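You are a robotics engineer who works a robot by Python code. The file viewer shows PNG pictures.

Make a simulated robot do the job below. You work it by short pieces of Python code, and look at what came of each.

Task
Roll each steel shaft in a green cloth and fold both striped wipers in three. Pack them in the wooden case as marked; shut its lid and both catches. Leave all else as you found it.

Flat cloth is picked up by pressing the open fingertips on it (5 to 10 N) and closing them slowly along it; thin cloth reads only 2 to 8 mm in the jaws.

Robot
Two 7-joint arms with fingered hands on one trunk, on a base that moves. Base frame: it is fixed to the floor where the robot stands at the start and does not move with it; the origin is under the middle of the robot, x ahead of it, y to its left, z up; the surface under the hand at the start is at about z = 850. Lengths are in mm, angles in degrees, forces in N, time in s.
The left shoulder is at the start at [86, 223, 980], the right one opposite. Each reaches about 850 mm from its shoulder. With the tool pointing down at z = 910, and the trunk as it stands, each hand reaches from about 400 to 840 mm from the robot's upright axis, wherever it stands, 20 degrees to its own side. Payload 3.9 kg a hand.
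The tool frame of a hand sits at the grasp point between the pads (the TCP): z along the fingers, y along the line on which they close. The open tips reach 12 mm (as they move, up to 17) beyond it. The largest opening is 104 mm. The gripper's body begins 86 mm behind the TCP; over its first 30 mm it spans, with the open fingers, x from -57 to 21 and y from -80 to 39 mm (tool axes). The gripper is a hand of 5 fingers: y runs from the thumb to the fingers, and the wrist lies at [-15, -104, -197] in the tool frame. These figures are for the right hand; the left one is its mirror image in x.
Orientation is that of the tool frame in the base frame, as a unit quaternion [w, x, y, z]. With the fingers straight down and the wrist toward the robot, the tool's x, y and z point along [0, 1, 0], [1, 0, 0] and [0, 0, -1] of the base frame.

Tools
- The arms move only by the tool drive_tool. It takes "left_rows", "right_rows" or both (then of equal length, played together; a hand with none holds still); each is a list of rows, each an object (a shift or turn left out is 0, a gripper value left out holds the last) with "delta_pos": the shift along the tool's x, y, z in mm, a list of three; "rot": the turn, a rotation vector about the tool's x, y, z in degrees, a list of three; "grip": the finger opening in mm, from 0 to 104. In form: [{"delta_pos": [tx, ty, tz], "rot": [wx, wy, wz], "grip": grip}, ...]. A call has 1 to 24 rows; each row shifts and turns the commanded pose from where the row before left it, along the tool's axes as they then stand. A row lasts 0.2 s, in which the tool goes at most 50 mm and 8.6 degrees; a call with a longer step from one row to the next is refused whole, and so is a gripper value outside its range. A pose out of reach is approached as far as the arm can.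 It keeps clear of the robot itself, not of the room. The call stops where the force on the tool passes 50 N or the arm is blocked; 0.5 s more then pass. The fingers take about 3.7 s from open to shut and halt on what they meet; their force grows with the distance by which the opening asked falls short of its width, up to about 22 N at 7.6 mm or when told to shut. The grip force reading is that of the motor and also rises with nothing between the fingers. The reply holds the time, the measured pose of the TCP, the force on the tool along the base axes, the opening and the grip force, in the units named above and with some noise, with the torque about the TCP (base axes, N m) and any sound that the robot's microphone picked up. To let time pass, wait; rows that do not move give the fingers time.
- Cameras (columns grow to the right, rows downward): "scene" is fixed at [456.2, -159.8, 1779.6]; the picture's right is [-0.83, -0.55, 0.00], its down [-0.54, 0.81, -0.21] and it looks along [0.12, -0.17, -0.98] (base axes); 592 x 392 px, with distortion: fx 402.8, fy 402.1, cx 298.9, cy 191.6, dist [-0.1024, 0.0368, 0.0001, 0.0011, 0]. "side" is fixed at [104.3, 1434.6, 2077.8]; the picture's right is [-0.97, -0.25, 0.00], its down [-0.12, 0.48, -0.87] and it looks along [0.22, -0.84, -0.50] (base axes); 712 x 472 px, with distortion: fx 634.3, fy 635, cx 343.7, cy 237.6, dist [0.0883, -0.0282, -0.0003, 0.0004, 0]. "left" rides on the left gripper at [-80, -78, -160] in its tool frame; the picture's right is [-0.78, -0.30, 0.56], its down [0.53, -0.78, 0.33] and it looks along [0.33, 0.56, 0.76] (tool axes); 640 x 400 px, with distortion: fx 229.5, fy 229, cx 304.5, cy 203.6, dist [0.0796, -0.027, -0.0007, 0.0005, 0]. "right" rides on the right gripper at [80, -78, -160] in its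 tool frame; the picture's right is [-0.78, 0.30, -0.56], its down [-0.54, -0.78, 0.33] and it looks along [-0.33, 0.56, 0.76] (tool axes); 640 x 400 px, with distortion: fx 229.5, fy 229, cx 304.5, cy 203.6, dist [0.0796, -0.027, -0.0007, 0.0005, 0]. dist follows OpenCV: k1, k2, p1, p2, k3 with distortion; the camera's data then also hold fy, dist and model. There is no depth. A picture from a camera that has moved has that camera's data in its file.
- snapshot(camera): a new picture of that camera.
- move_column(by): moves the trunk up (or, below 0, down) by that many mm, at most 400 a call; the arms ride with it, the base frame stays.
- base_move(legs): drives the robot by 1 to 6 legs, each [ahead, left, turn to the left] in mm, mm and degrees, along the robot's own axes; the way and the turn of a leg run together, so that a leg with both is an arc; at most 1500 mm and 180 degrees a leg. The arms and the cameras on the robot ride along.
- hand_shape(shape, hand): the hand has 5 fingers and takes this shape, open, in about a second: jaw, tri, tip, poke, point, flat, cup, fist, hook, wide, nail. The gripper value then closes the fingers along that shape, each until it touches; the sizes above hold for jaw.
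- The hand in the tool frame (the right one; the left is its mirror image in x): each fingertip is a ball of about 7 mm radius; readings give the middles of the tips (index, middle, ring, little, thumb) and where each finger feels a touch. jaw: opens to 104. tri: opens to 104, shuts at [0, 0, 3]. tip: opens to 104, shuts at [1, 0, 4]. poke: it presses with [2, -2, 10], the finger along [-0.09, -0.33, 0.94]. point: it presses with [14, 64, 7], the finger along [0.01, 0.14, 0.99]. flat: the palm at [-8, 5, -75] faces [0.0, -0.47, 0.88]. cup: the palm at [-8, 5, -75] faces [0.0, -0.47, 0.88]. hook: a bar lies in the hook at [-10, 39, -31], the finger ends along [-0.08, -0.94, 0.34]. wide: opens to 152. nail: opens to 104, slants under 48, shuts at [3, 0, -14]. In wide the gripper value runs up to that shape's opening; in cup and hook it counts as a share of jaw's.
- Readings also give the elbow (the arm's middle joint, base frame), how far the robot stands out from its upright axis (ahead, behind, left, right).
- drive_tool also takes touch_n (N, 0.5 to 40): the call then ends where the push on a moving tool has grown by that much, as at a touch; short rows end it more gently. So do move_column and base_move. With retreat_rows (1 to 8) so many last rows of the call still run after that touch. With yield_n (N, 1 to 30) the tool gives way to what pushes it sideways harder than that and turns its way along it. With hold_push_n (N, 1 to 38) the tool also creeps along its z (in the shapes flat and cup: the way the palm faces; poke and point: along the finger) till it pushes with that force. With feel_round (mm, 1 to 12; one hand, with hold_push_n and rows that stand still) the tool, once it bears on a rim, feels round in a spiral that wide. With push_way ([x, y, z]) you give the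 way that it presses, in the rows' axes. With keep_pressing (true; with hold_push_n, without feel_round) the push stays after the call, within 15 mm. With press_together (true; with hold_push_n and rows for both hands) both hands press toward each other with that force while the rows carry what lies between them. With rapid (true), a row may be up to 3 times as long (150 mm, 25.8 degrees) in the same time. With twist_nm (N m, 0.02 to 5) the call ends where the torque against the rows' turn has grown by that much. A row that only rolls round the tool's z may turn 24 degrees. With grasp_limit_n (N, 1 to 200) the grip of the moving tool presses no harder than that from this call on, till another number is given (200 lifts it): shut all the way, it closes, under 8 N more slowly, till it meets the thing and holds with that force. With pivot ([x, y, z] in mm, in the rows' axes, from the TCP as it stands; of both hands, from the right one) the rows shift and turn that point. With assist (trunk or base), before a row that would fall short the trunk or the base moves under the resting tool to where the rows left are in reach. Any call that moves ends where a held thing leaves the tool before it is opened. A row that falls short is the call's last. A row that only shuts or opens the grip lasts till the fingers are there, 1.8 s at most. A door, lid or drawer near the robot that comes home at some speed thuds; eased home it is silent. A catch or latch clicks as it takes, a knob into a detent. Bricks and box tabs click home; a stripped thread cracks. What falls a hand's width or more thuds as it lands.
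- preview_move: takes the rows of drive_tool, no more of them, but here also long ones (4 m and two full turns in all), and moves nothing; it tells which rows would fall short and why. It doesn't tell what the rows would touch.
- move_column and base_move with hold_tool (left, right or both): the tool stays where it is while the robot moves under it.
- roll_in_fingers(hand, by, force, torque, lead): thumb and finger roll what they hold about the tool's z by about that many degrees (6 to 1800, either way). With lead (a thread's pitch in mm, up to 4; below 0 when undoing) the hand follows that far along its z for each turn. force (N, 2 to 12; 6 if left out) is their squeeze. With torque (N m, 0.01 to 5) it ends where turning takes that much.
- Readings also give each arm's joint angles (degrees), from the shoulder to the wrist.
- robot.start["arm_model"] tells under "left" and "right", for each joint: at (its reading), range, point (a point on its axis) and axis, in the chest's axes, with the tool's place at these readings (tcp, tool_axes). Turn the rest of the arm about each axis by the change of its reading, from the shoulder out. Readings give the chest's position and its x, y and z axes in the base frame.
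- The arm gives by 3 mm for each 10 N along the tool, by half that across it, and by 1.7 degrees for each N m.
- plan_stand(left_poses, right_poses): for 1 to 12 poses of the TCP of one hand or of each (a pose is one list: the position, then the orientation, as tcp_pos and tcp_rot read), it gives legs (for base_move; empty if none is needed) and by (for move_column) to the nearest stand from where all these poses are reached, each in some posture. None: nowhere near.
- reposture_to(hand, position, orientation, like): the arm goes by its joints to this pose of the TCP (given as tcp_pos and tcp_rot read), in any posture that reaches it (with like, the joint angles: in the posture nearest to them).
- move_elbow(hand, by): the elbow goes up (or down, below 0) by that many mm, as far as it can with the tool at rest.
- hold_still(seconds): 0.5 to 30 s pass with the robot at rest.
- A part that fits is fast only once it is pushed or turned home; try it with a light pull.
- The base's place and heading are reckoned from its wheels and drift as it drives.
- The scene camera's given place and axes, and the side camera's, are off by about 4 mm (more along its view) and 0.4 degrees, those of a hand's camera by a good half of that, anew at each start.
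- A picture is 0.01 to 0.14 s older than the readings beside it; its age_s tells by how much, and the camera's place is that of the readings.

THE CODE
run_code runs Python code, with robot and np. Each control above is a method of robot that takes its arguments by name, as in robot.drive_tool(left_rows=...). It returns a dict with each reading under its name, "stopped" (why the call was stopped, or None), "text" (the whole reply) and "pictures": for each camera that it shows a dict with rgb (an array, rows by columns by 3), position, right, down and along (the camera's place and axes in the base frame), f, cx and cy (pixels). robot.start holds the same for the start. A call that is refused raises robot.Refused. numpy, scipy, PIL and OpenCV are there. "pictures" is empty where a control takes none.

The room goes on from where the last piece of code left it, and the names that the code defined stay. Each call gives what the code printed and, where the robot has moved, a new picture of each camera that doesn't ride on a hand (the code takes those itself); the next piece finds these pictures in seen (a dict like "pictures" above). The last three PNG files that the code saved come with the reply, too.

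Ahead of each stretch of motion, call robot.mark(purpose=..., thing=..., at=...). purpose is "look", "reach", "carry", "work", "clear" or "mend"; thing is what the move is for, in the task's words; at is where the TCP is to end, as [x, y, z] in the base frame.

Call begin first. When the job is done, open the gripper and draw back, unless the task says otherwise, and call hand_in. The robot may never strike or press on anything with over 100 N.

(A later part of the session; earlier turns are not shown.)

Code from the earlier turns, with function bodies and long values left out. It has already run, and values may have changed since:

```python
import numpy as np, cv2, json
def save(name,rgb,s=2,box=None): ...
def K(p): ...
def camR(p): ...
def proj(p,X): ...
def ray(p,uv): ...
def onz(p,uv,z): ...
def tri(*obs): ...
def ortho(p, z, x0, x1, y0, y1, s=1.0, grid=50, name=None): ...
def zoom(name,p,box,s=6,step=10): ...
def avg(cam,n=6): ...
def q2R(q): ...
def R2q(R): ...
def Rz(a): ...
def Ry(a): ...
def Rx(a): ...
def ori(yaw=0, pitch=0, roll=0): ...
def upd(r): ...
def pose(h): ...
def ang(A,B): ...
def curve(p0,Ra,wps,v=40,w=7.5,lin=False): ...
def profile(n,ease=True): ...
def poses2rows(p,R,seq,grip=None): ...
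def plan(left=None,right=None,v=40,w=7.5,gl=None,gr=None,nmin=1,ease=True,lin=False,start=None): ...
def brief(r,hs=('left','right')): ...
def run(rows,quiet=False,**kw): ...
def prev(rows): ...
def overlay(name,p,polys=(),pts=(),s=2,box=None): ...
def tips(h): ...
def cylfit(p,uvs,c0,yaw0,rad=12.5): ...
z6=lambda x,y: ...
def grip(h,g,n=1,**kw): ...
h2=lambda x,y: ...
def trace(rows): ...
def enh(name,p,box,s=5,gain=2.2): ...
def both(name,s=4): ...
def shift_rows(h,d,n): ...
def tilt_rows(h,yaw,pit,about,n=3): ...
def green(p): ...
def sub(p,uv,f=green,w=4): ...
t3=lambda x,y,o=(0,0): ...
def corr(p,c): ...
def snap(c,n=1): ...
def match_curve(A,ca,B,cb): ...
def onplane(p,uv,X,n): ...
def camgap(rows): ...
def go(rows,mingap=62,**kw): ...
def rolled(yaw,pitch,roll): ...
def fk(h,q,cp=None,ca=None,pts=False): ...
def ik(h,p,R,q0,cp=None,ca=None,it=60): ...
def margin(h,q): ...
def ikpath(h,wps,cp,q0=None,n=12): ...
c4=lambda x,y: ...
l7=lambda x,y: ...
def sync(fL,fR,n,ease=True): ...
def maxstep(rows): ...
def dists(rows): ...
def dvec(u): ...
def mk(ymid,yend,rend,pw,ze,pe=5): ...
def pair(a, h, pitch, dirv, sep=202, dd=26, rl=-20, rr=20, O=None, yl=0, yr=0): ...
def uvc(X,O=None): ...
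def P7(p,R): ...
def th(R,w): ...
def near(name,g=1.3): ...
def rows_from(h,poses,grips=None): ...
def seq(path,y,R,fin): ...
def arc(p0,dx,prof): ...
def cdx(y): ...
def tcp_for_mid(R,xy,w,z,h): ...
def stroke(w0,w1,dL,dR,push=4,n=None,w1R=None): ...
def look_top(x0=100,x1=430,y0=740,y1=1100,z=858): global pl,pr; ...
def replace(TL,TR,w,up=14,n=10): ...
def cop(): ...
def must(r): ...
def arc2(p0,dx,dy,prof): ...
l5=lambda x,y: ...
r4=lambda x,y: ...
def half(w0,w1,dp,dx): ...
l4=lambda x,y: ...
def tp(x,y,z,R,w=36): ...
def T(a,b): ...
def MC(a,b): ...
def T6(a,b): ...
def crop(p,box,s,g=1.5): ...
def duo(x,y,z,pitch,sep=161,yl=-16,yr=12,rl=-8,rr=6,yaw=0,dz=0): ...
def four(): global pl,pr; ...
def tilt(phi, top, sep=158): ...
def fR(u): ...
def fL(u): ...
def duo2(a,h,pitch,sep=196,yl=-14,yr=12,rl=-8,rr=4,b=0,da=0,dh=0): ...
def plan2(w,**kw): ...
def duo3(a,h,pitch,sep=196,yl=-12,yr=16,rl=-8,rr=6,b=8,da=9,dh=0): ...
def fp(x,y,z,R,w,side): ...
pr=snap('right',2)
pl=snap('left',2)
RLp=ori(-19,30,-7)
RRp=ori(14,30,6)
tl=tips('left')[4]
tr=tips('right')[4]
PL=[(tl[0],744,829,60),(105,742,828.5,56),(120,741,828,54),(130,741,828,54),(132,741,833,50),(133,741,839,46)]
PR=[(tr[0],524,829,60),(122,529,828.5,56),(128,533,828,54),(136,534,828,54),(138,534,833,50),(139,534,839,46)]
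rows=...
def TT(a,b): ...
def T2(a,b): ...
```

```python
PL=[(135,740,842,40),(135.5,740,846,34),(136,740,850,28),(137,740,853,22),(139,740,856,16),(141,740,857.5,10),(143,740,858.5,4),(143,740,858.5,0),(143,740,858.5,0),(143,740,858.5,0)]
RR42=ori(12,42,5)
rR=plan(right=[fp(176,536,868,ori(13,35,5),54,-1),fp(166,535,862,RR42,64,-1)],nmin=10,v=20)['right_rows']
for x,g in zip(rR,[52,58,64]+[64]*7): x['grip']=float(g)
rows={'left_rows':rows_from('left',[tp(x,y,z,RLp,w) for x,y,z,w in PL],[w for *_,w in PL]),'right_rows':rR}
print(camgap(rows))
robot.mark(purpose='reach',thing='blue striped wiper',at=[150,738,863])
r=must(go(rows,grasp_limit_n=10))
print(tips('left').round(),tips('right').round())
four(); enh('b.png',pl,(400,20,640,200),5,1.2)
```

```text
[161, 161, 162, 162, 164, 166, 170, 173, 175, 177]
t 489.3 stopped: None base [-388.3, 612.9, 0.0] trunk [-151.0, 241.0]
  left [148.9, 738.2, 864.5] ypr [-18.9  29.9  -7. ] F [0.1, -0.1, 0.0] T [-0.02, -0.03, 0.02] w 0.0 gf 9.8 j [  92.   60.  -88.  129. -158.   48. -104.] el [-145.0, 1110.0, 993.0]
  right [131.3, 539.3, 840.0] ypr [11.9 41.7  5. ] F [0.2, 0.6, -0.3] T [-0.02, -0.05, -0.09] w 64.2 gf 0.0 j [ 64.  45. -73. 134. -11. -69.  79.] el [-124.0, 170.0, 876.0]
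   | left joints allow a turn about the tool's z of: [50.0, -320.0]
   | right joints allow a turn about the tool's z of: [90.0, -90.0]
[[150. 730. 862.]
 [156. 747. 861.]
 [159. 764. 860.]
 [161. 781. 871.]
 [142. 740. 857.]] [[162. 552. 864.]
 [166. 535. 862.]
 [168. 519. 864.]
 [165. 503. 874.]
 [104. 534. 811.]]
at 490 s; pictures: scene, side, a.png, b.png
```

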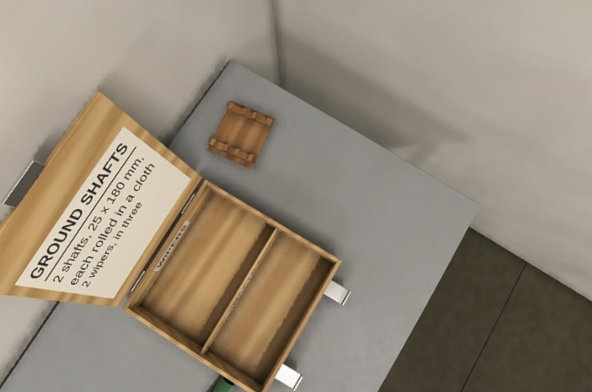

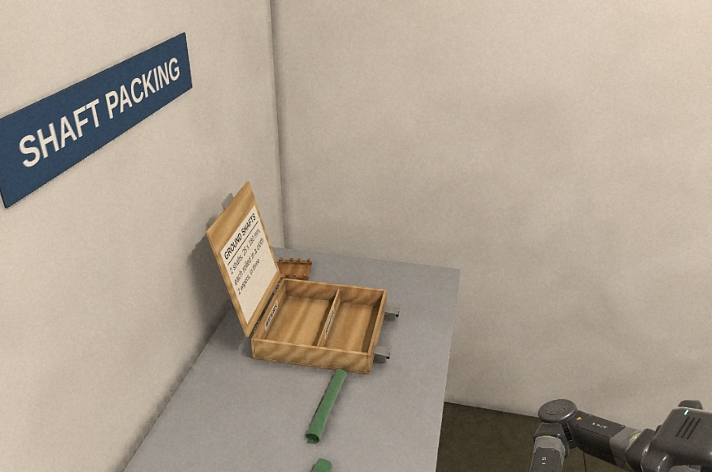

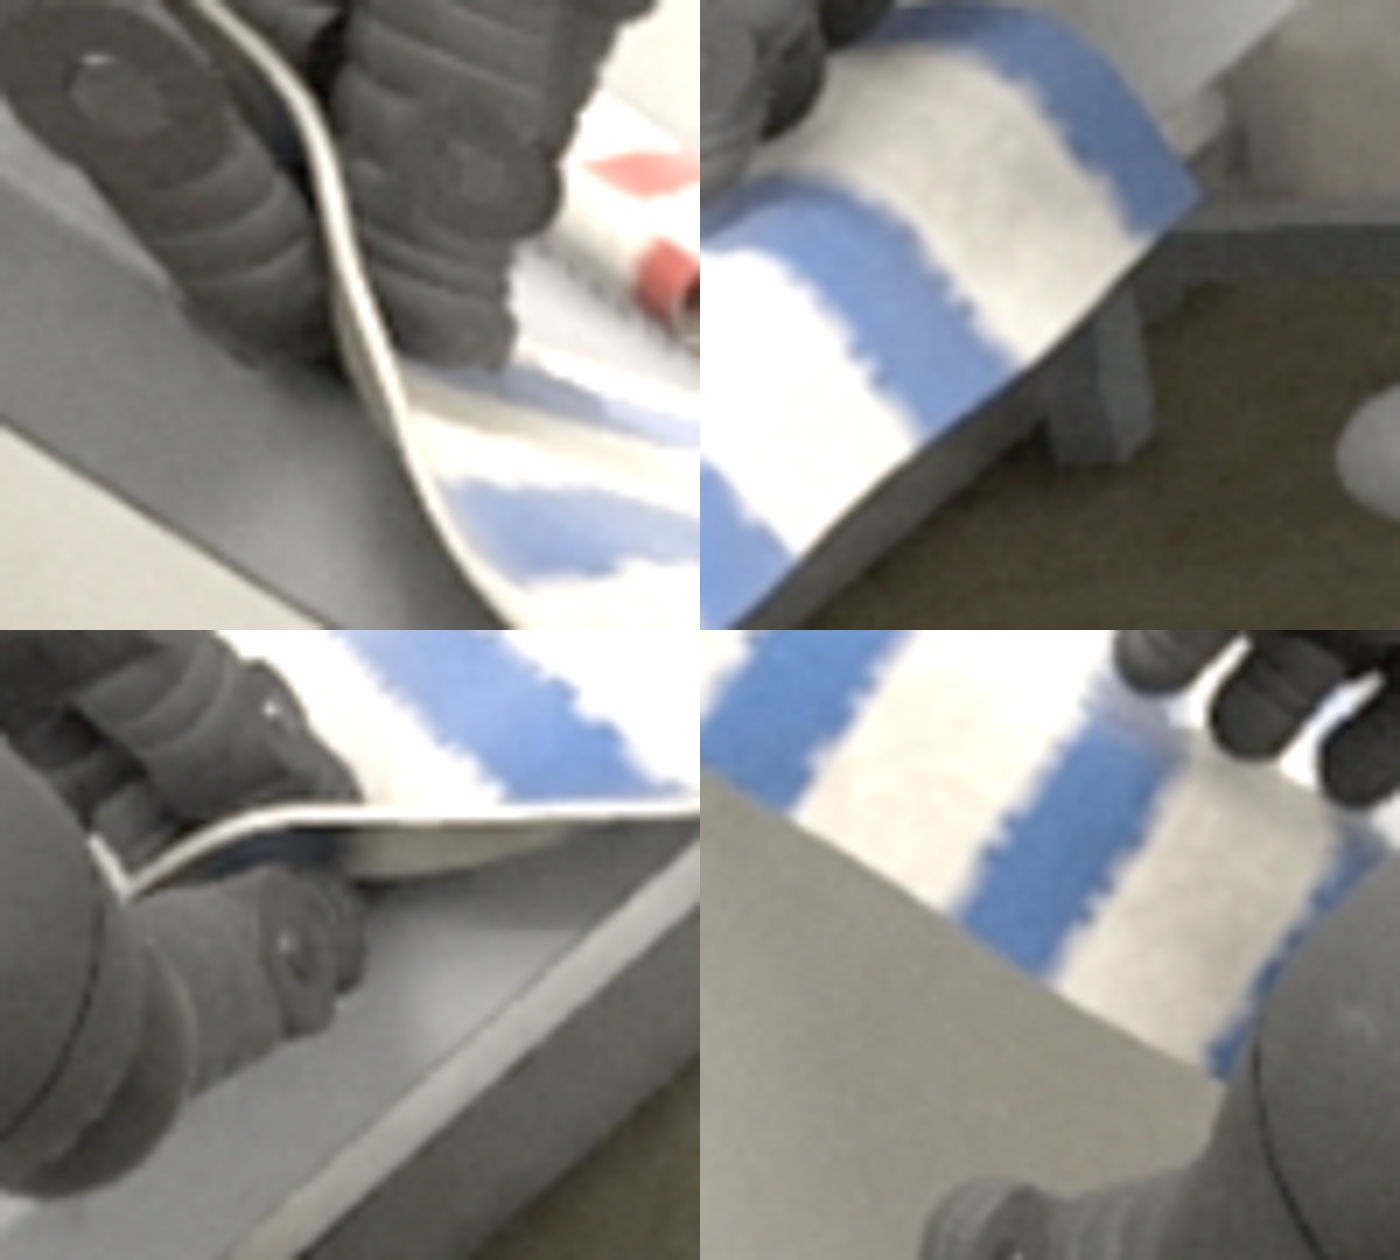

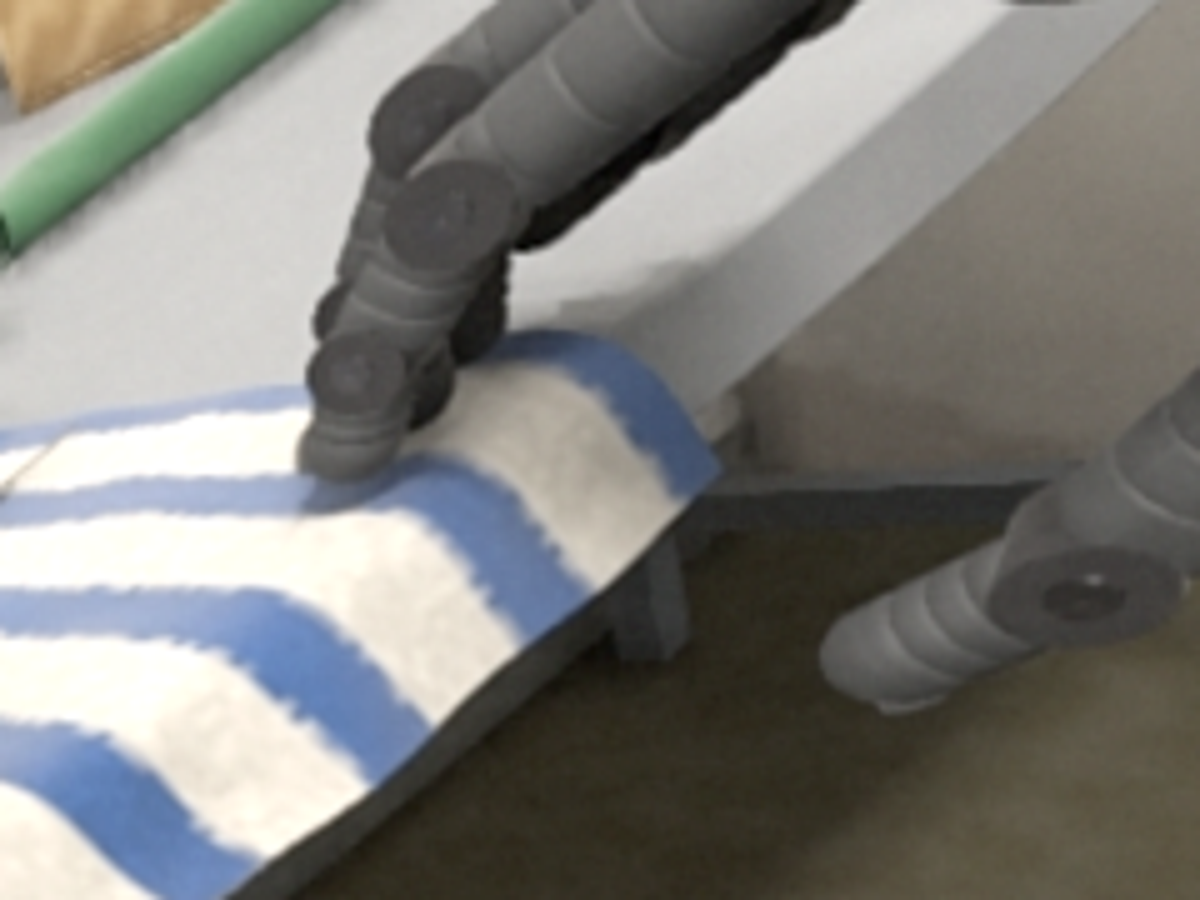

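```python
pw=[float(x) for x in pose('right')[1].T@np.array([0,0,-1.])]
robot.mark(purpose='reach',thing='blue striped wiper',at=[165,538,845])
rows={'right_rows':shift_rows('right',[0,0,-3],2)+[{}]+shift_rows('right',[18,0,0],4)}
r=must(go(rows,hold_push_n=2,push_way=pw))
f=tips('right')[1]; print(tips('right').round(1))
ws_=[58,52,46,44]
rows={'right_rows':rows_from('right',[fp(f[0],f[1],f[2]-0.3,RR42,w,-1) for w in ws_],ws_)}
r=must(go(rows))
print(tips('right').round(1))
four(); enh('b.png',pl,(400,20,640,200),5,1.2)
```

```text
t 491.6 stopped: None base [-388.3, 612.9, 0.0] trunk [-151.0, 241.0]
  right [149.0, 539.5, 834.9] ypr [12.1 41.9  4.9] F [-0.4, 0.7, 2.8] T [-0.07, -0.09, -0.11] w 65.1 gf 0.1 j [ 63.  45. -72. 130. -11. -66.  79.] el [-122.0, 173.0, 874.0]
   | left_touch: [-, -, -, -, [4.1, -12.7, 10.9]]
   | right joints allow a turn about the tool's z of: [90.0, -90.0]
[[179.1 552.5 858.8]
 [183.8 536.3 857.9]
 [185.3 519.6 858.7]
 [183.  503.4 869.6]
 [122.1 533.7 805.6]]
t 493.5 stopped: None base [-388.3, 612.9, 0.0] trunk [-151.0, 241.0]
  right [157.7, 541.0, 841.4] ypr [11.9 42.1  5.1] F [0.7, 0.2, 1.6] T [-0.03, -0.02, 0.01] w 44.9 gf 0.1 j [ 64.  44. -71. 129. -10. -65.  78.] el [-118.0, 176.0, 877.0]
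   | left_touch: [-, -, -, -, [3.0, -11.4, 11.4]]
   | right joints allow a turn about the tool's z of: [90.0, -90.0]
[[179.  552.1 858.1]
 [184.8 536.  858.4]
 [186.4 519.9 857.9]
 [182.7 502.8 868.9]
 [137.7 536.9 818.9]]
at 494 s; pictures: scene, side, a.png, b.png
```

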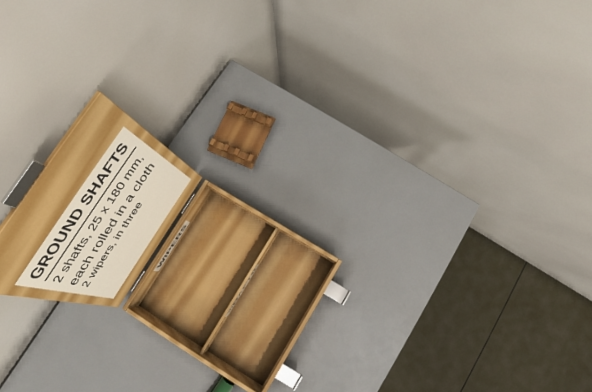

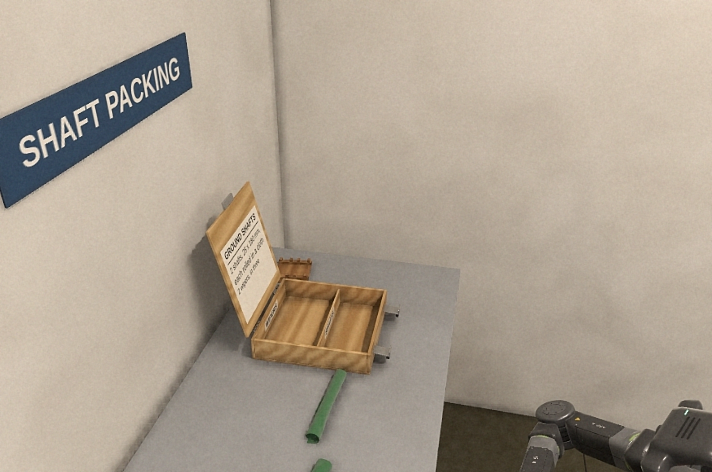

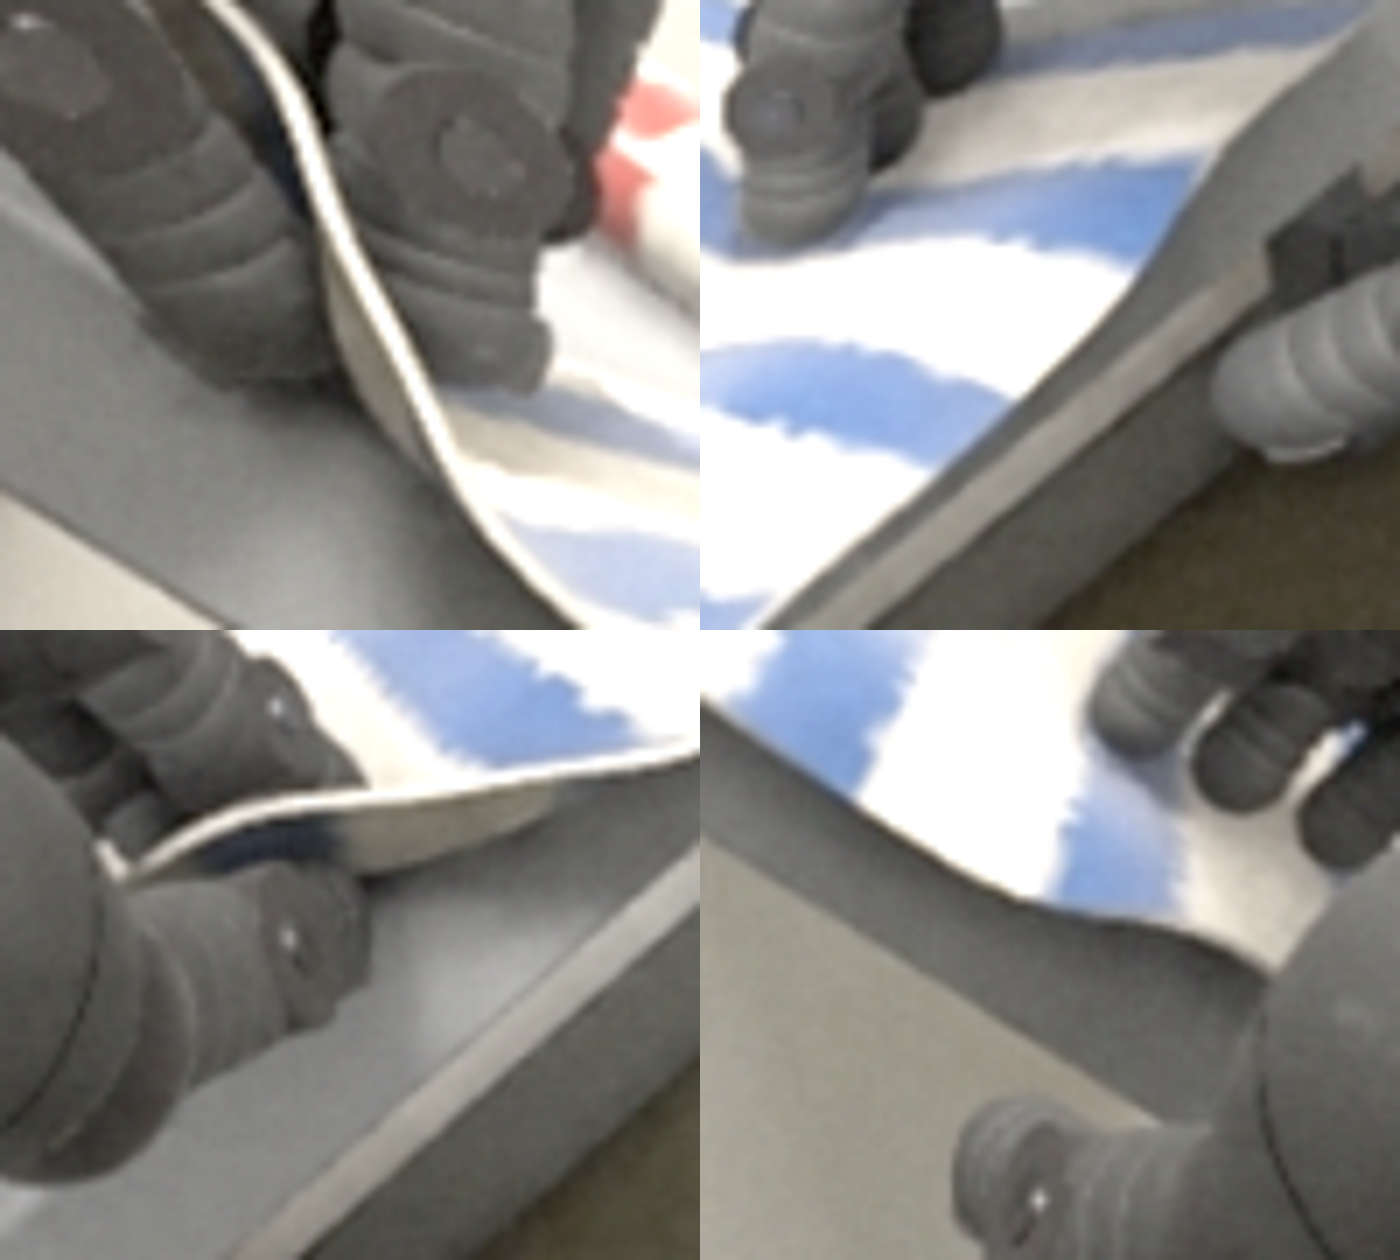

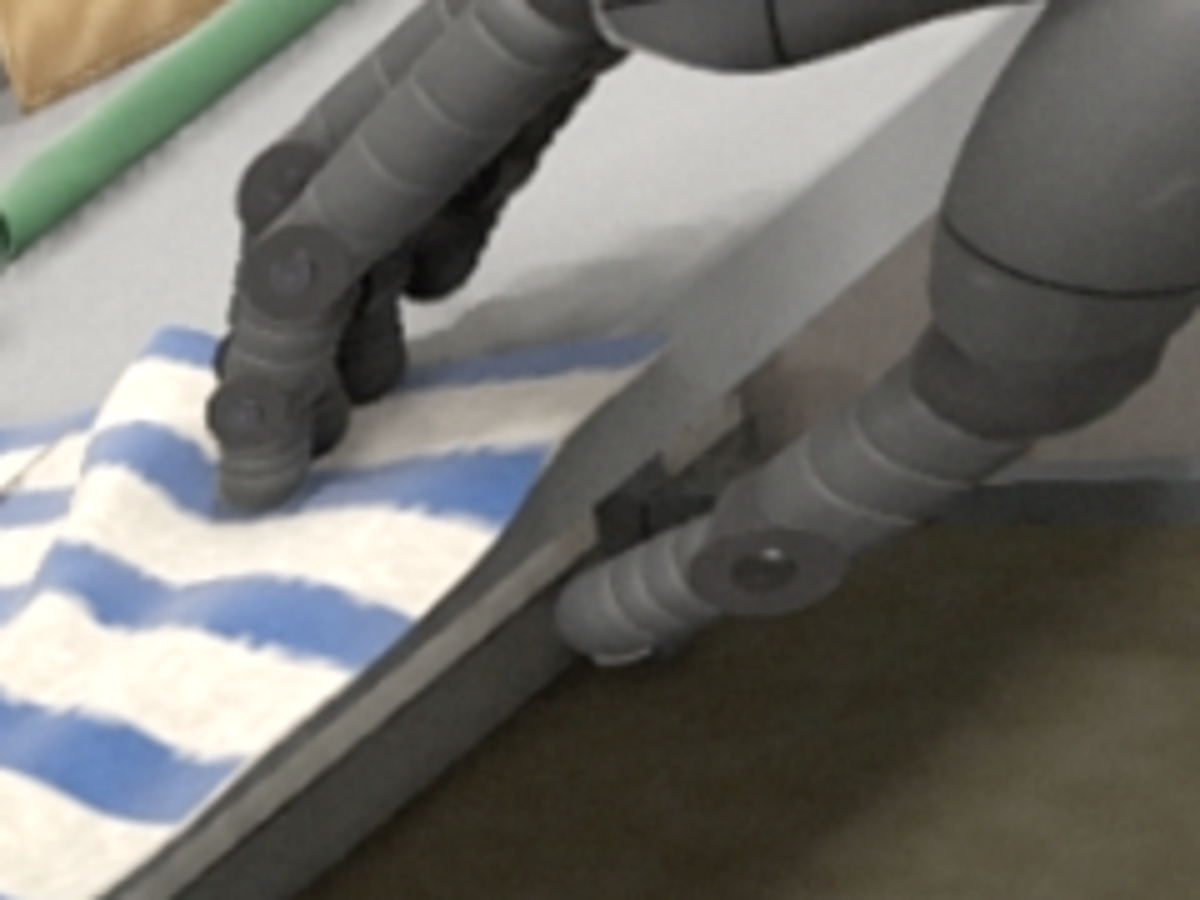

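```python
S=[(140,824,183,858),(141,830,180,858),(141.5,835,177.5,858.5),(142,841,174,862),(142.5,847,171,865),(144,852,168,867),(146,856,165,868),(149,858,162,866.5)]
poses=[];gs=[]
for tx,tz,fx,fz in S:
    pit=np.degrees(np.arctan2(fz-tz,fx-tx)); w=max(0,np.hypot(fz-tz,fx-tx)-15)
    poses.append(tp(tx,537,tz,ori(12,pit,5),w)); gs.append(round(w,1))
print(gs)
rows={'right_rows':rows_from('right',poses[:4],gs[:4])}
r=must(go(rows,grasp_limit_n=10))
four(); enh('b.png',pl,(400,20,640,200),5,1.2)
print(tips('right').round(1))
```

```text
[np.float64(39.8), np.float64(33.0), np.float64(28.0), np.float64(23.3), np.float64(18.7), np.float64(13.3), np.float64(7.5), np.float64(0.5)]
t 494.9 stopped: None base [-388.3, 612.9, 0.0] trunk [-151.0, 241.0]
  right [157.1, 540.3, 852.6] ypr [11.9 33.   4.9] F [0.6, 0.8, -0.1] T [-0.05, 0.02, -0.07] w 25.3 gf 7.7 j [ 71.  43. -69. 129.   8. -71.  72.] el [-98.0, 180.0, 901.0]
   | right joints allow a turn about the tool's z of: [50.0, -60.0]
[[171.1 550.2 859.1]
 [178.5 533.6 860.3]
 [178.7 517.  859.7]
 [176.5 499.9 869.4]
 [143.1 537.2 840.8]]
at 496 s; pictures: scene, side, a.png, b.png
```

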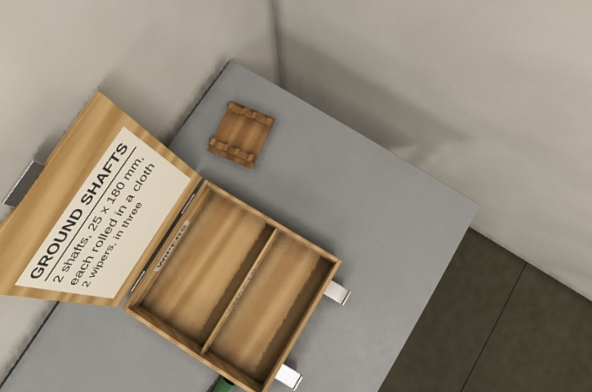

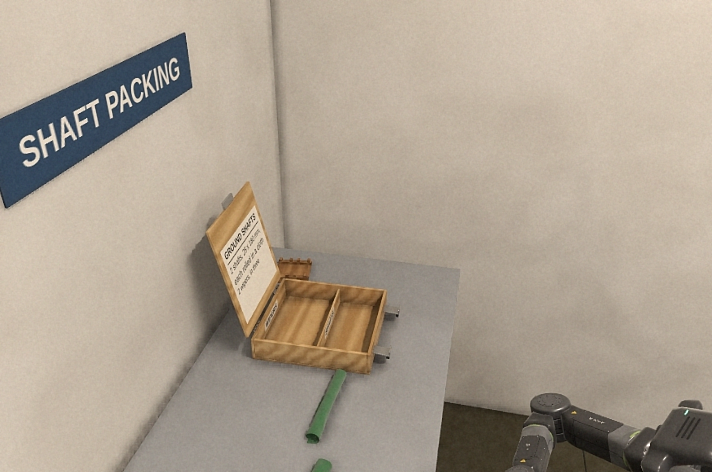

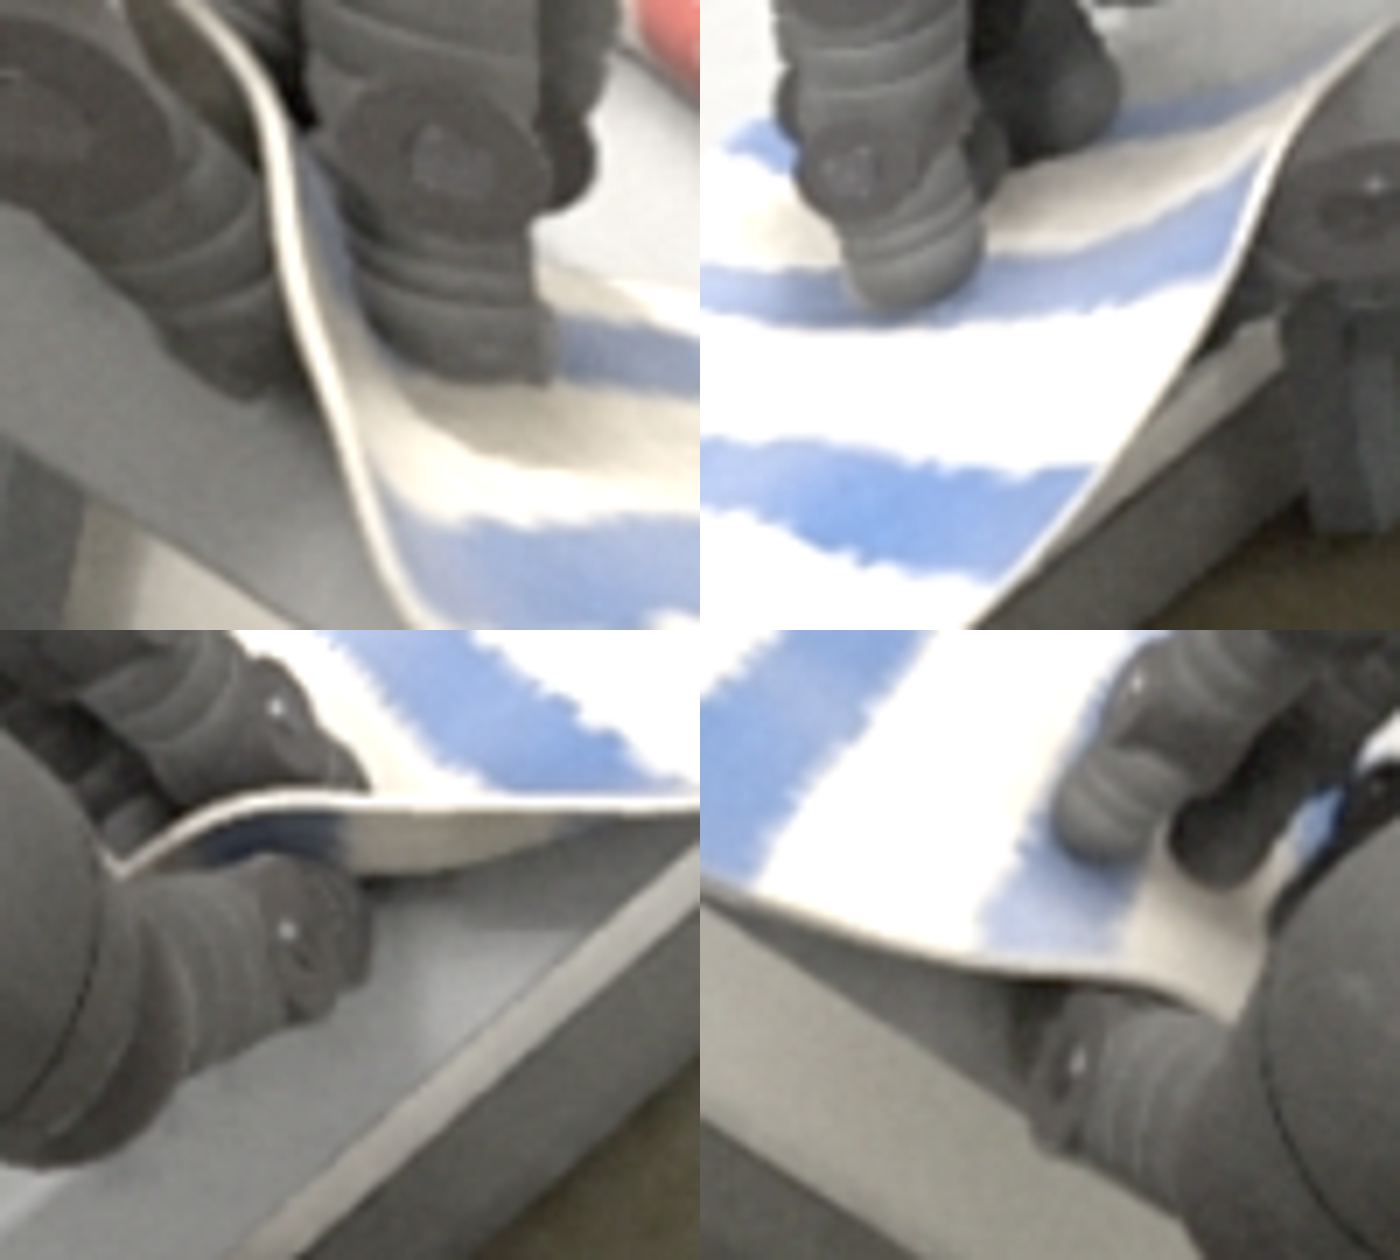

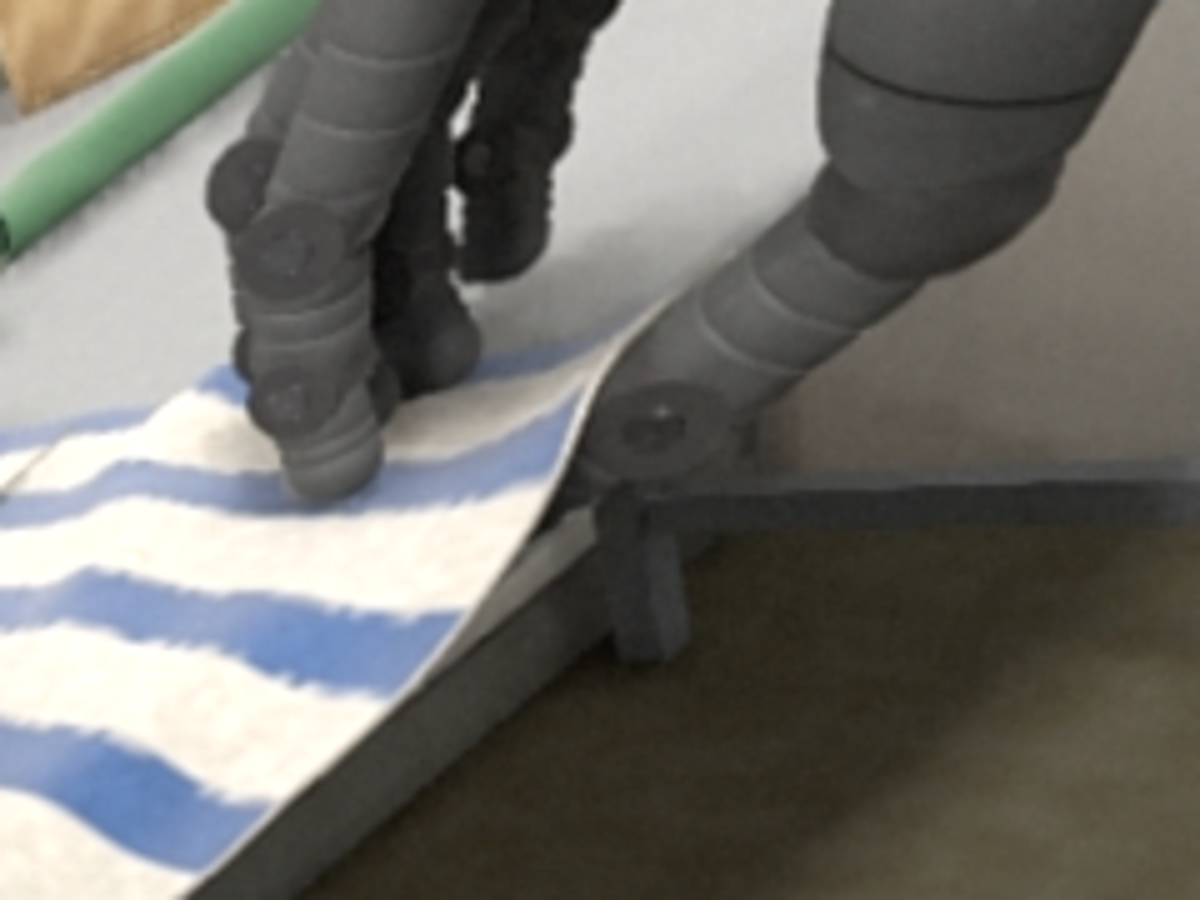

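```python
RRq=ori(12,31,5)
PR=[(140.5,537,846,24),(141,537,852,20),(143,537,857,14),(146,537,859,8),(149,537,860,2),(149,537,860,0),(149,537,860,0),(149,537,860,0)]
rows={'right_rows':rows_from('right',[tp(x,y,z,RRq,w) for x,y,z,w in PR],[w for *_,w in PR])}
r=must(go(rows,grasp_limit_n=10))
four(); save('b.png',np.vstack([pl['rgb'],pr['rgb']]),1.6)
print(tips('right').round(1),tips('left').round(1))
```

```text
t 499.1 stopped: None base [-388.3, 612.9, 0.0] trunk [-151.0, 241.0]
  right [154.7, 537.9, 866.4] ypr [11.8 31.   5.2] F [0.7, 0.2, 0.2] T [-0.01, 0.01, 0.01] w 0.0 gf 9.8 j [ 75.  43. -69. 129.  14. -72.  72.] el [-93.0, 178.0, 915.0]
   | left_mean force: [-0.11, -0.07, 1.07]
   | left_touch: [-, -, -, -, [3.6, -12.1, 11.2]]
   | right_mean force: [0.72, 0.48, 0.2]
   | right joints allow a turn about the tool's z of: [50.0, -60.0]
[[160.4 547.  865.8]
 [164.  529.1 862.9]
 [161.7 510.5 863.1]
 [160.4 494.4 873.9]
 [149.9 537.2 859.2]] [[150.1 730.3 862.8]
 [155.6 746.9 860.8]
 [159.3 763.9 860.3]
 [160.8 781.2 871.4]
 [141.7 740.3 856.6]]
at 499 s; pictures: scene, side, a.png, b.png
```

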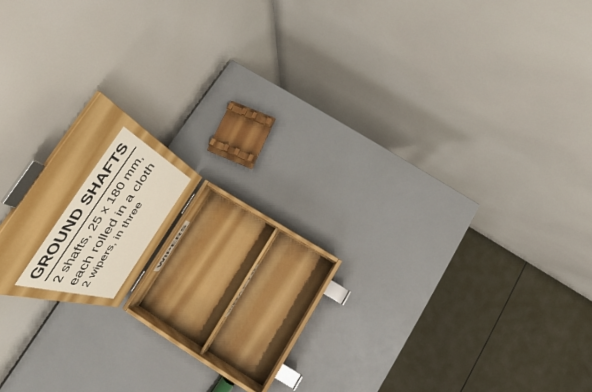

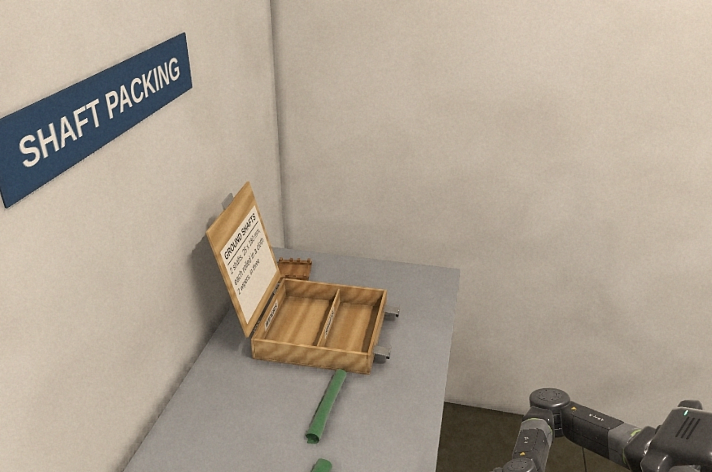

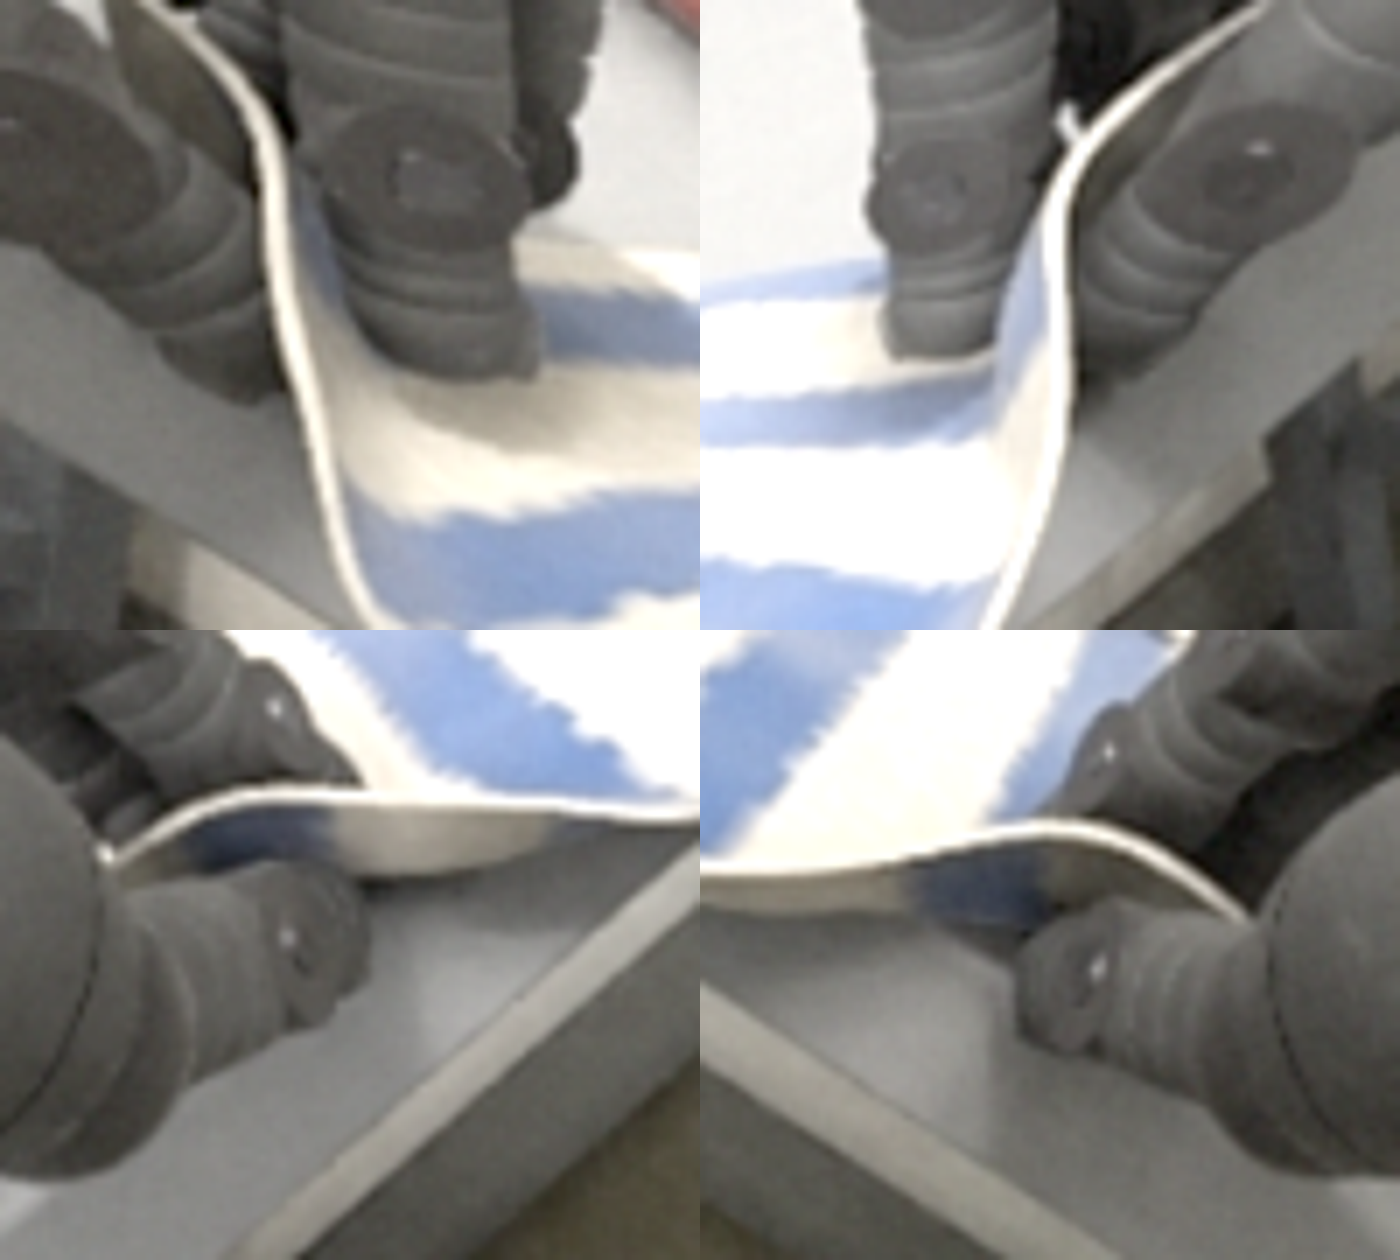

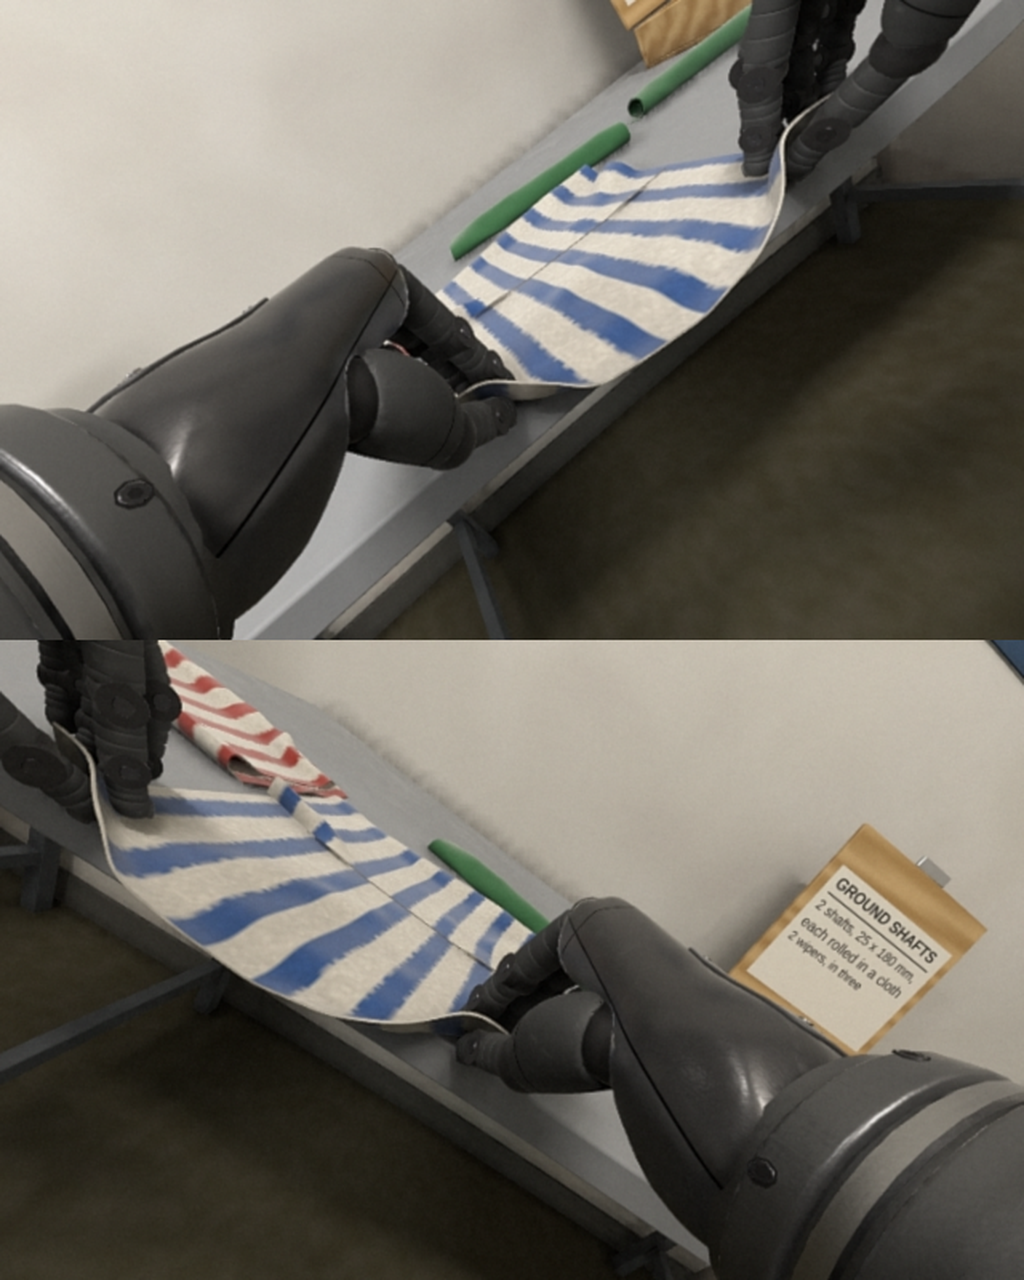

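```python
def duo4(x,y,h,pitch,yaw=1.0,sep=203,yl=-16,yr=12,rl=-7,rr=5):
    c=np.array([x,y,852+h],float); v=Rz(yaw)@np.array([0,1.,0])*sep/2
    return (c+v,ori(yaw+yl,pitch,rl)),(c-v,ori(yaw+yr,pitch,rr))
w=[duo4(138,638,30,26,yl=-18),duo4(116,637,62,16)]
rows=plan2(w,v=14); print(camgap(rows))
robot.mark(purpose='work',thing='blue striped wiper',at=[float(x) for x in w[-1][0][0]])
must(go(rows))
look_top(100,460,440,820,855)
save('b.png',np.vstack([pl['rgb'],pr['rgb']]),1.6)
```

```text
[159, 157, 154, 150, 145, 141, 139]
t 501.0 stopped: None base [-388.3, 612.9, 0.0] trunk [-151.0, 241.0]
  left [113.8, 738.9, 913.7] ypr [-15.1  16.4  -7. ] F [0.5, 0.1, -0.5] T [-0.03, 0.02, -0.02] w 0.0 gf 7.4 j [ 106.   57.  -84.  131. -127.   64. -111.] el [-129.0, 1100.0, 1040.0]
  right [117.7, 535.7, 914.2] ypr [13.1 16.3  5. ] F [0.6, 0.6, -0.2] T [-0.04, 0.03, -0.02] w 0.0 gf 10.5 j [ 87.  41. -62. 129.  44. -86.  66.] el [-67.0, 189.0, 964.0]
   | left joints allow a turn about the tool's z of: [30.0, -310.0]
   | right joints allow a turn about the tool's z of: [100.0, -230.0]
at 501 s; pictures: scene, side, c.png, b.png
```

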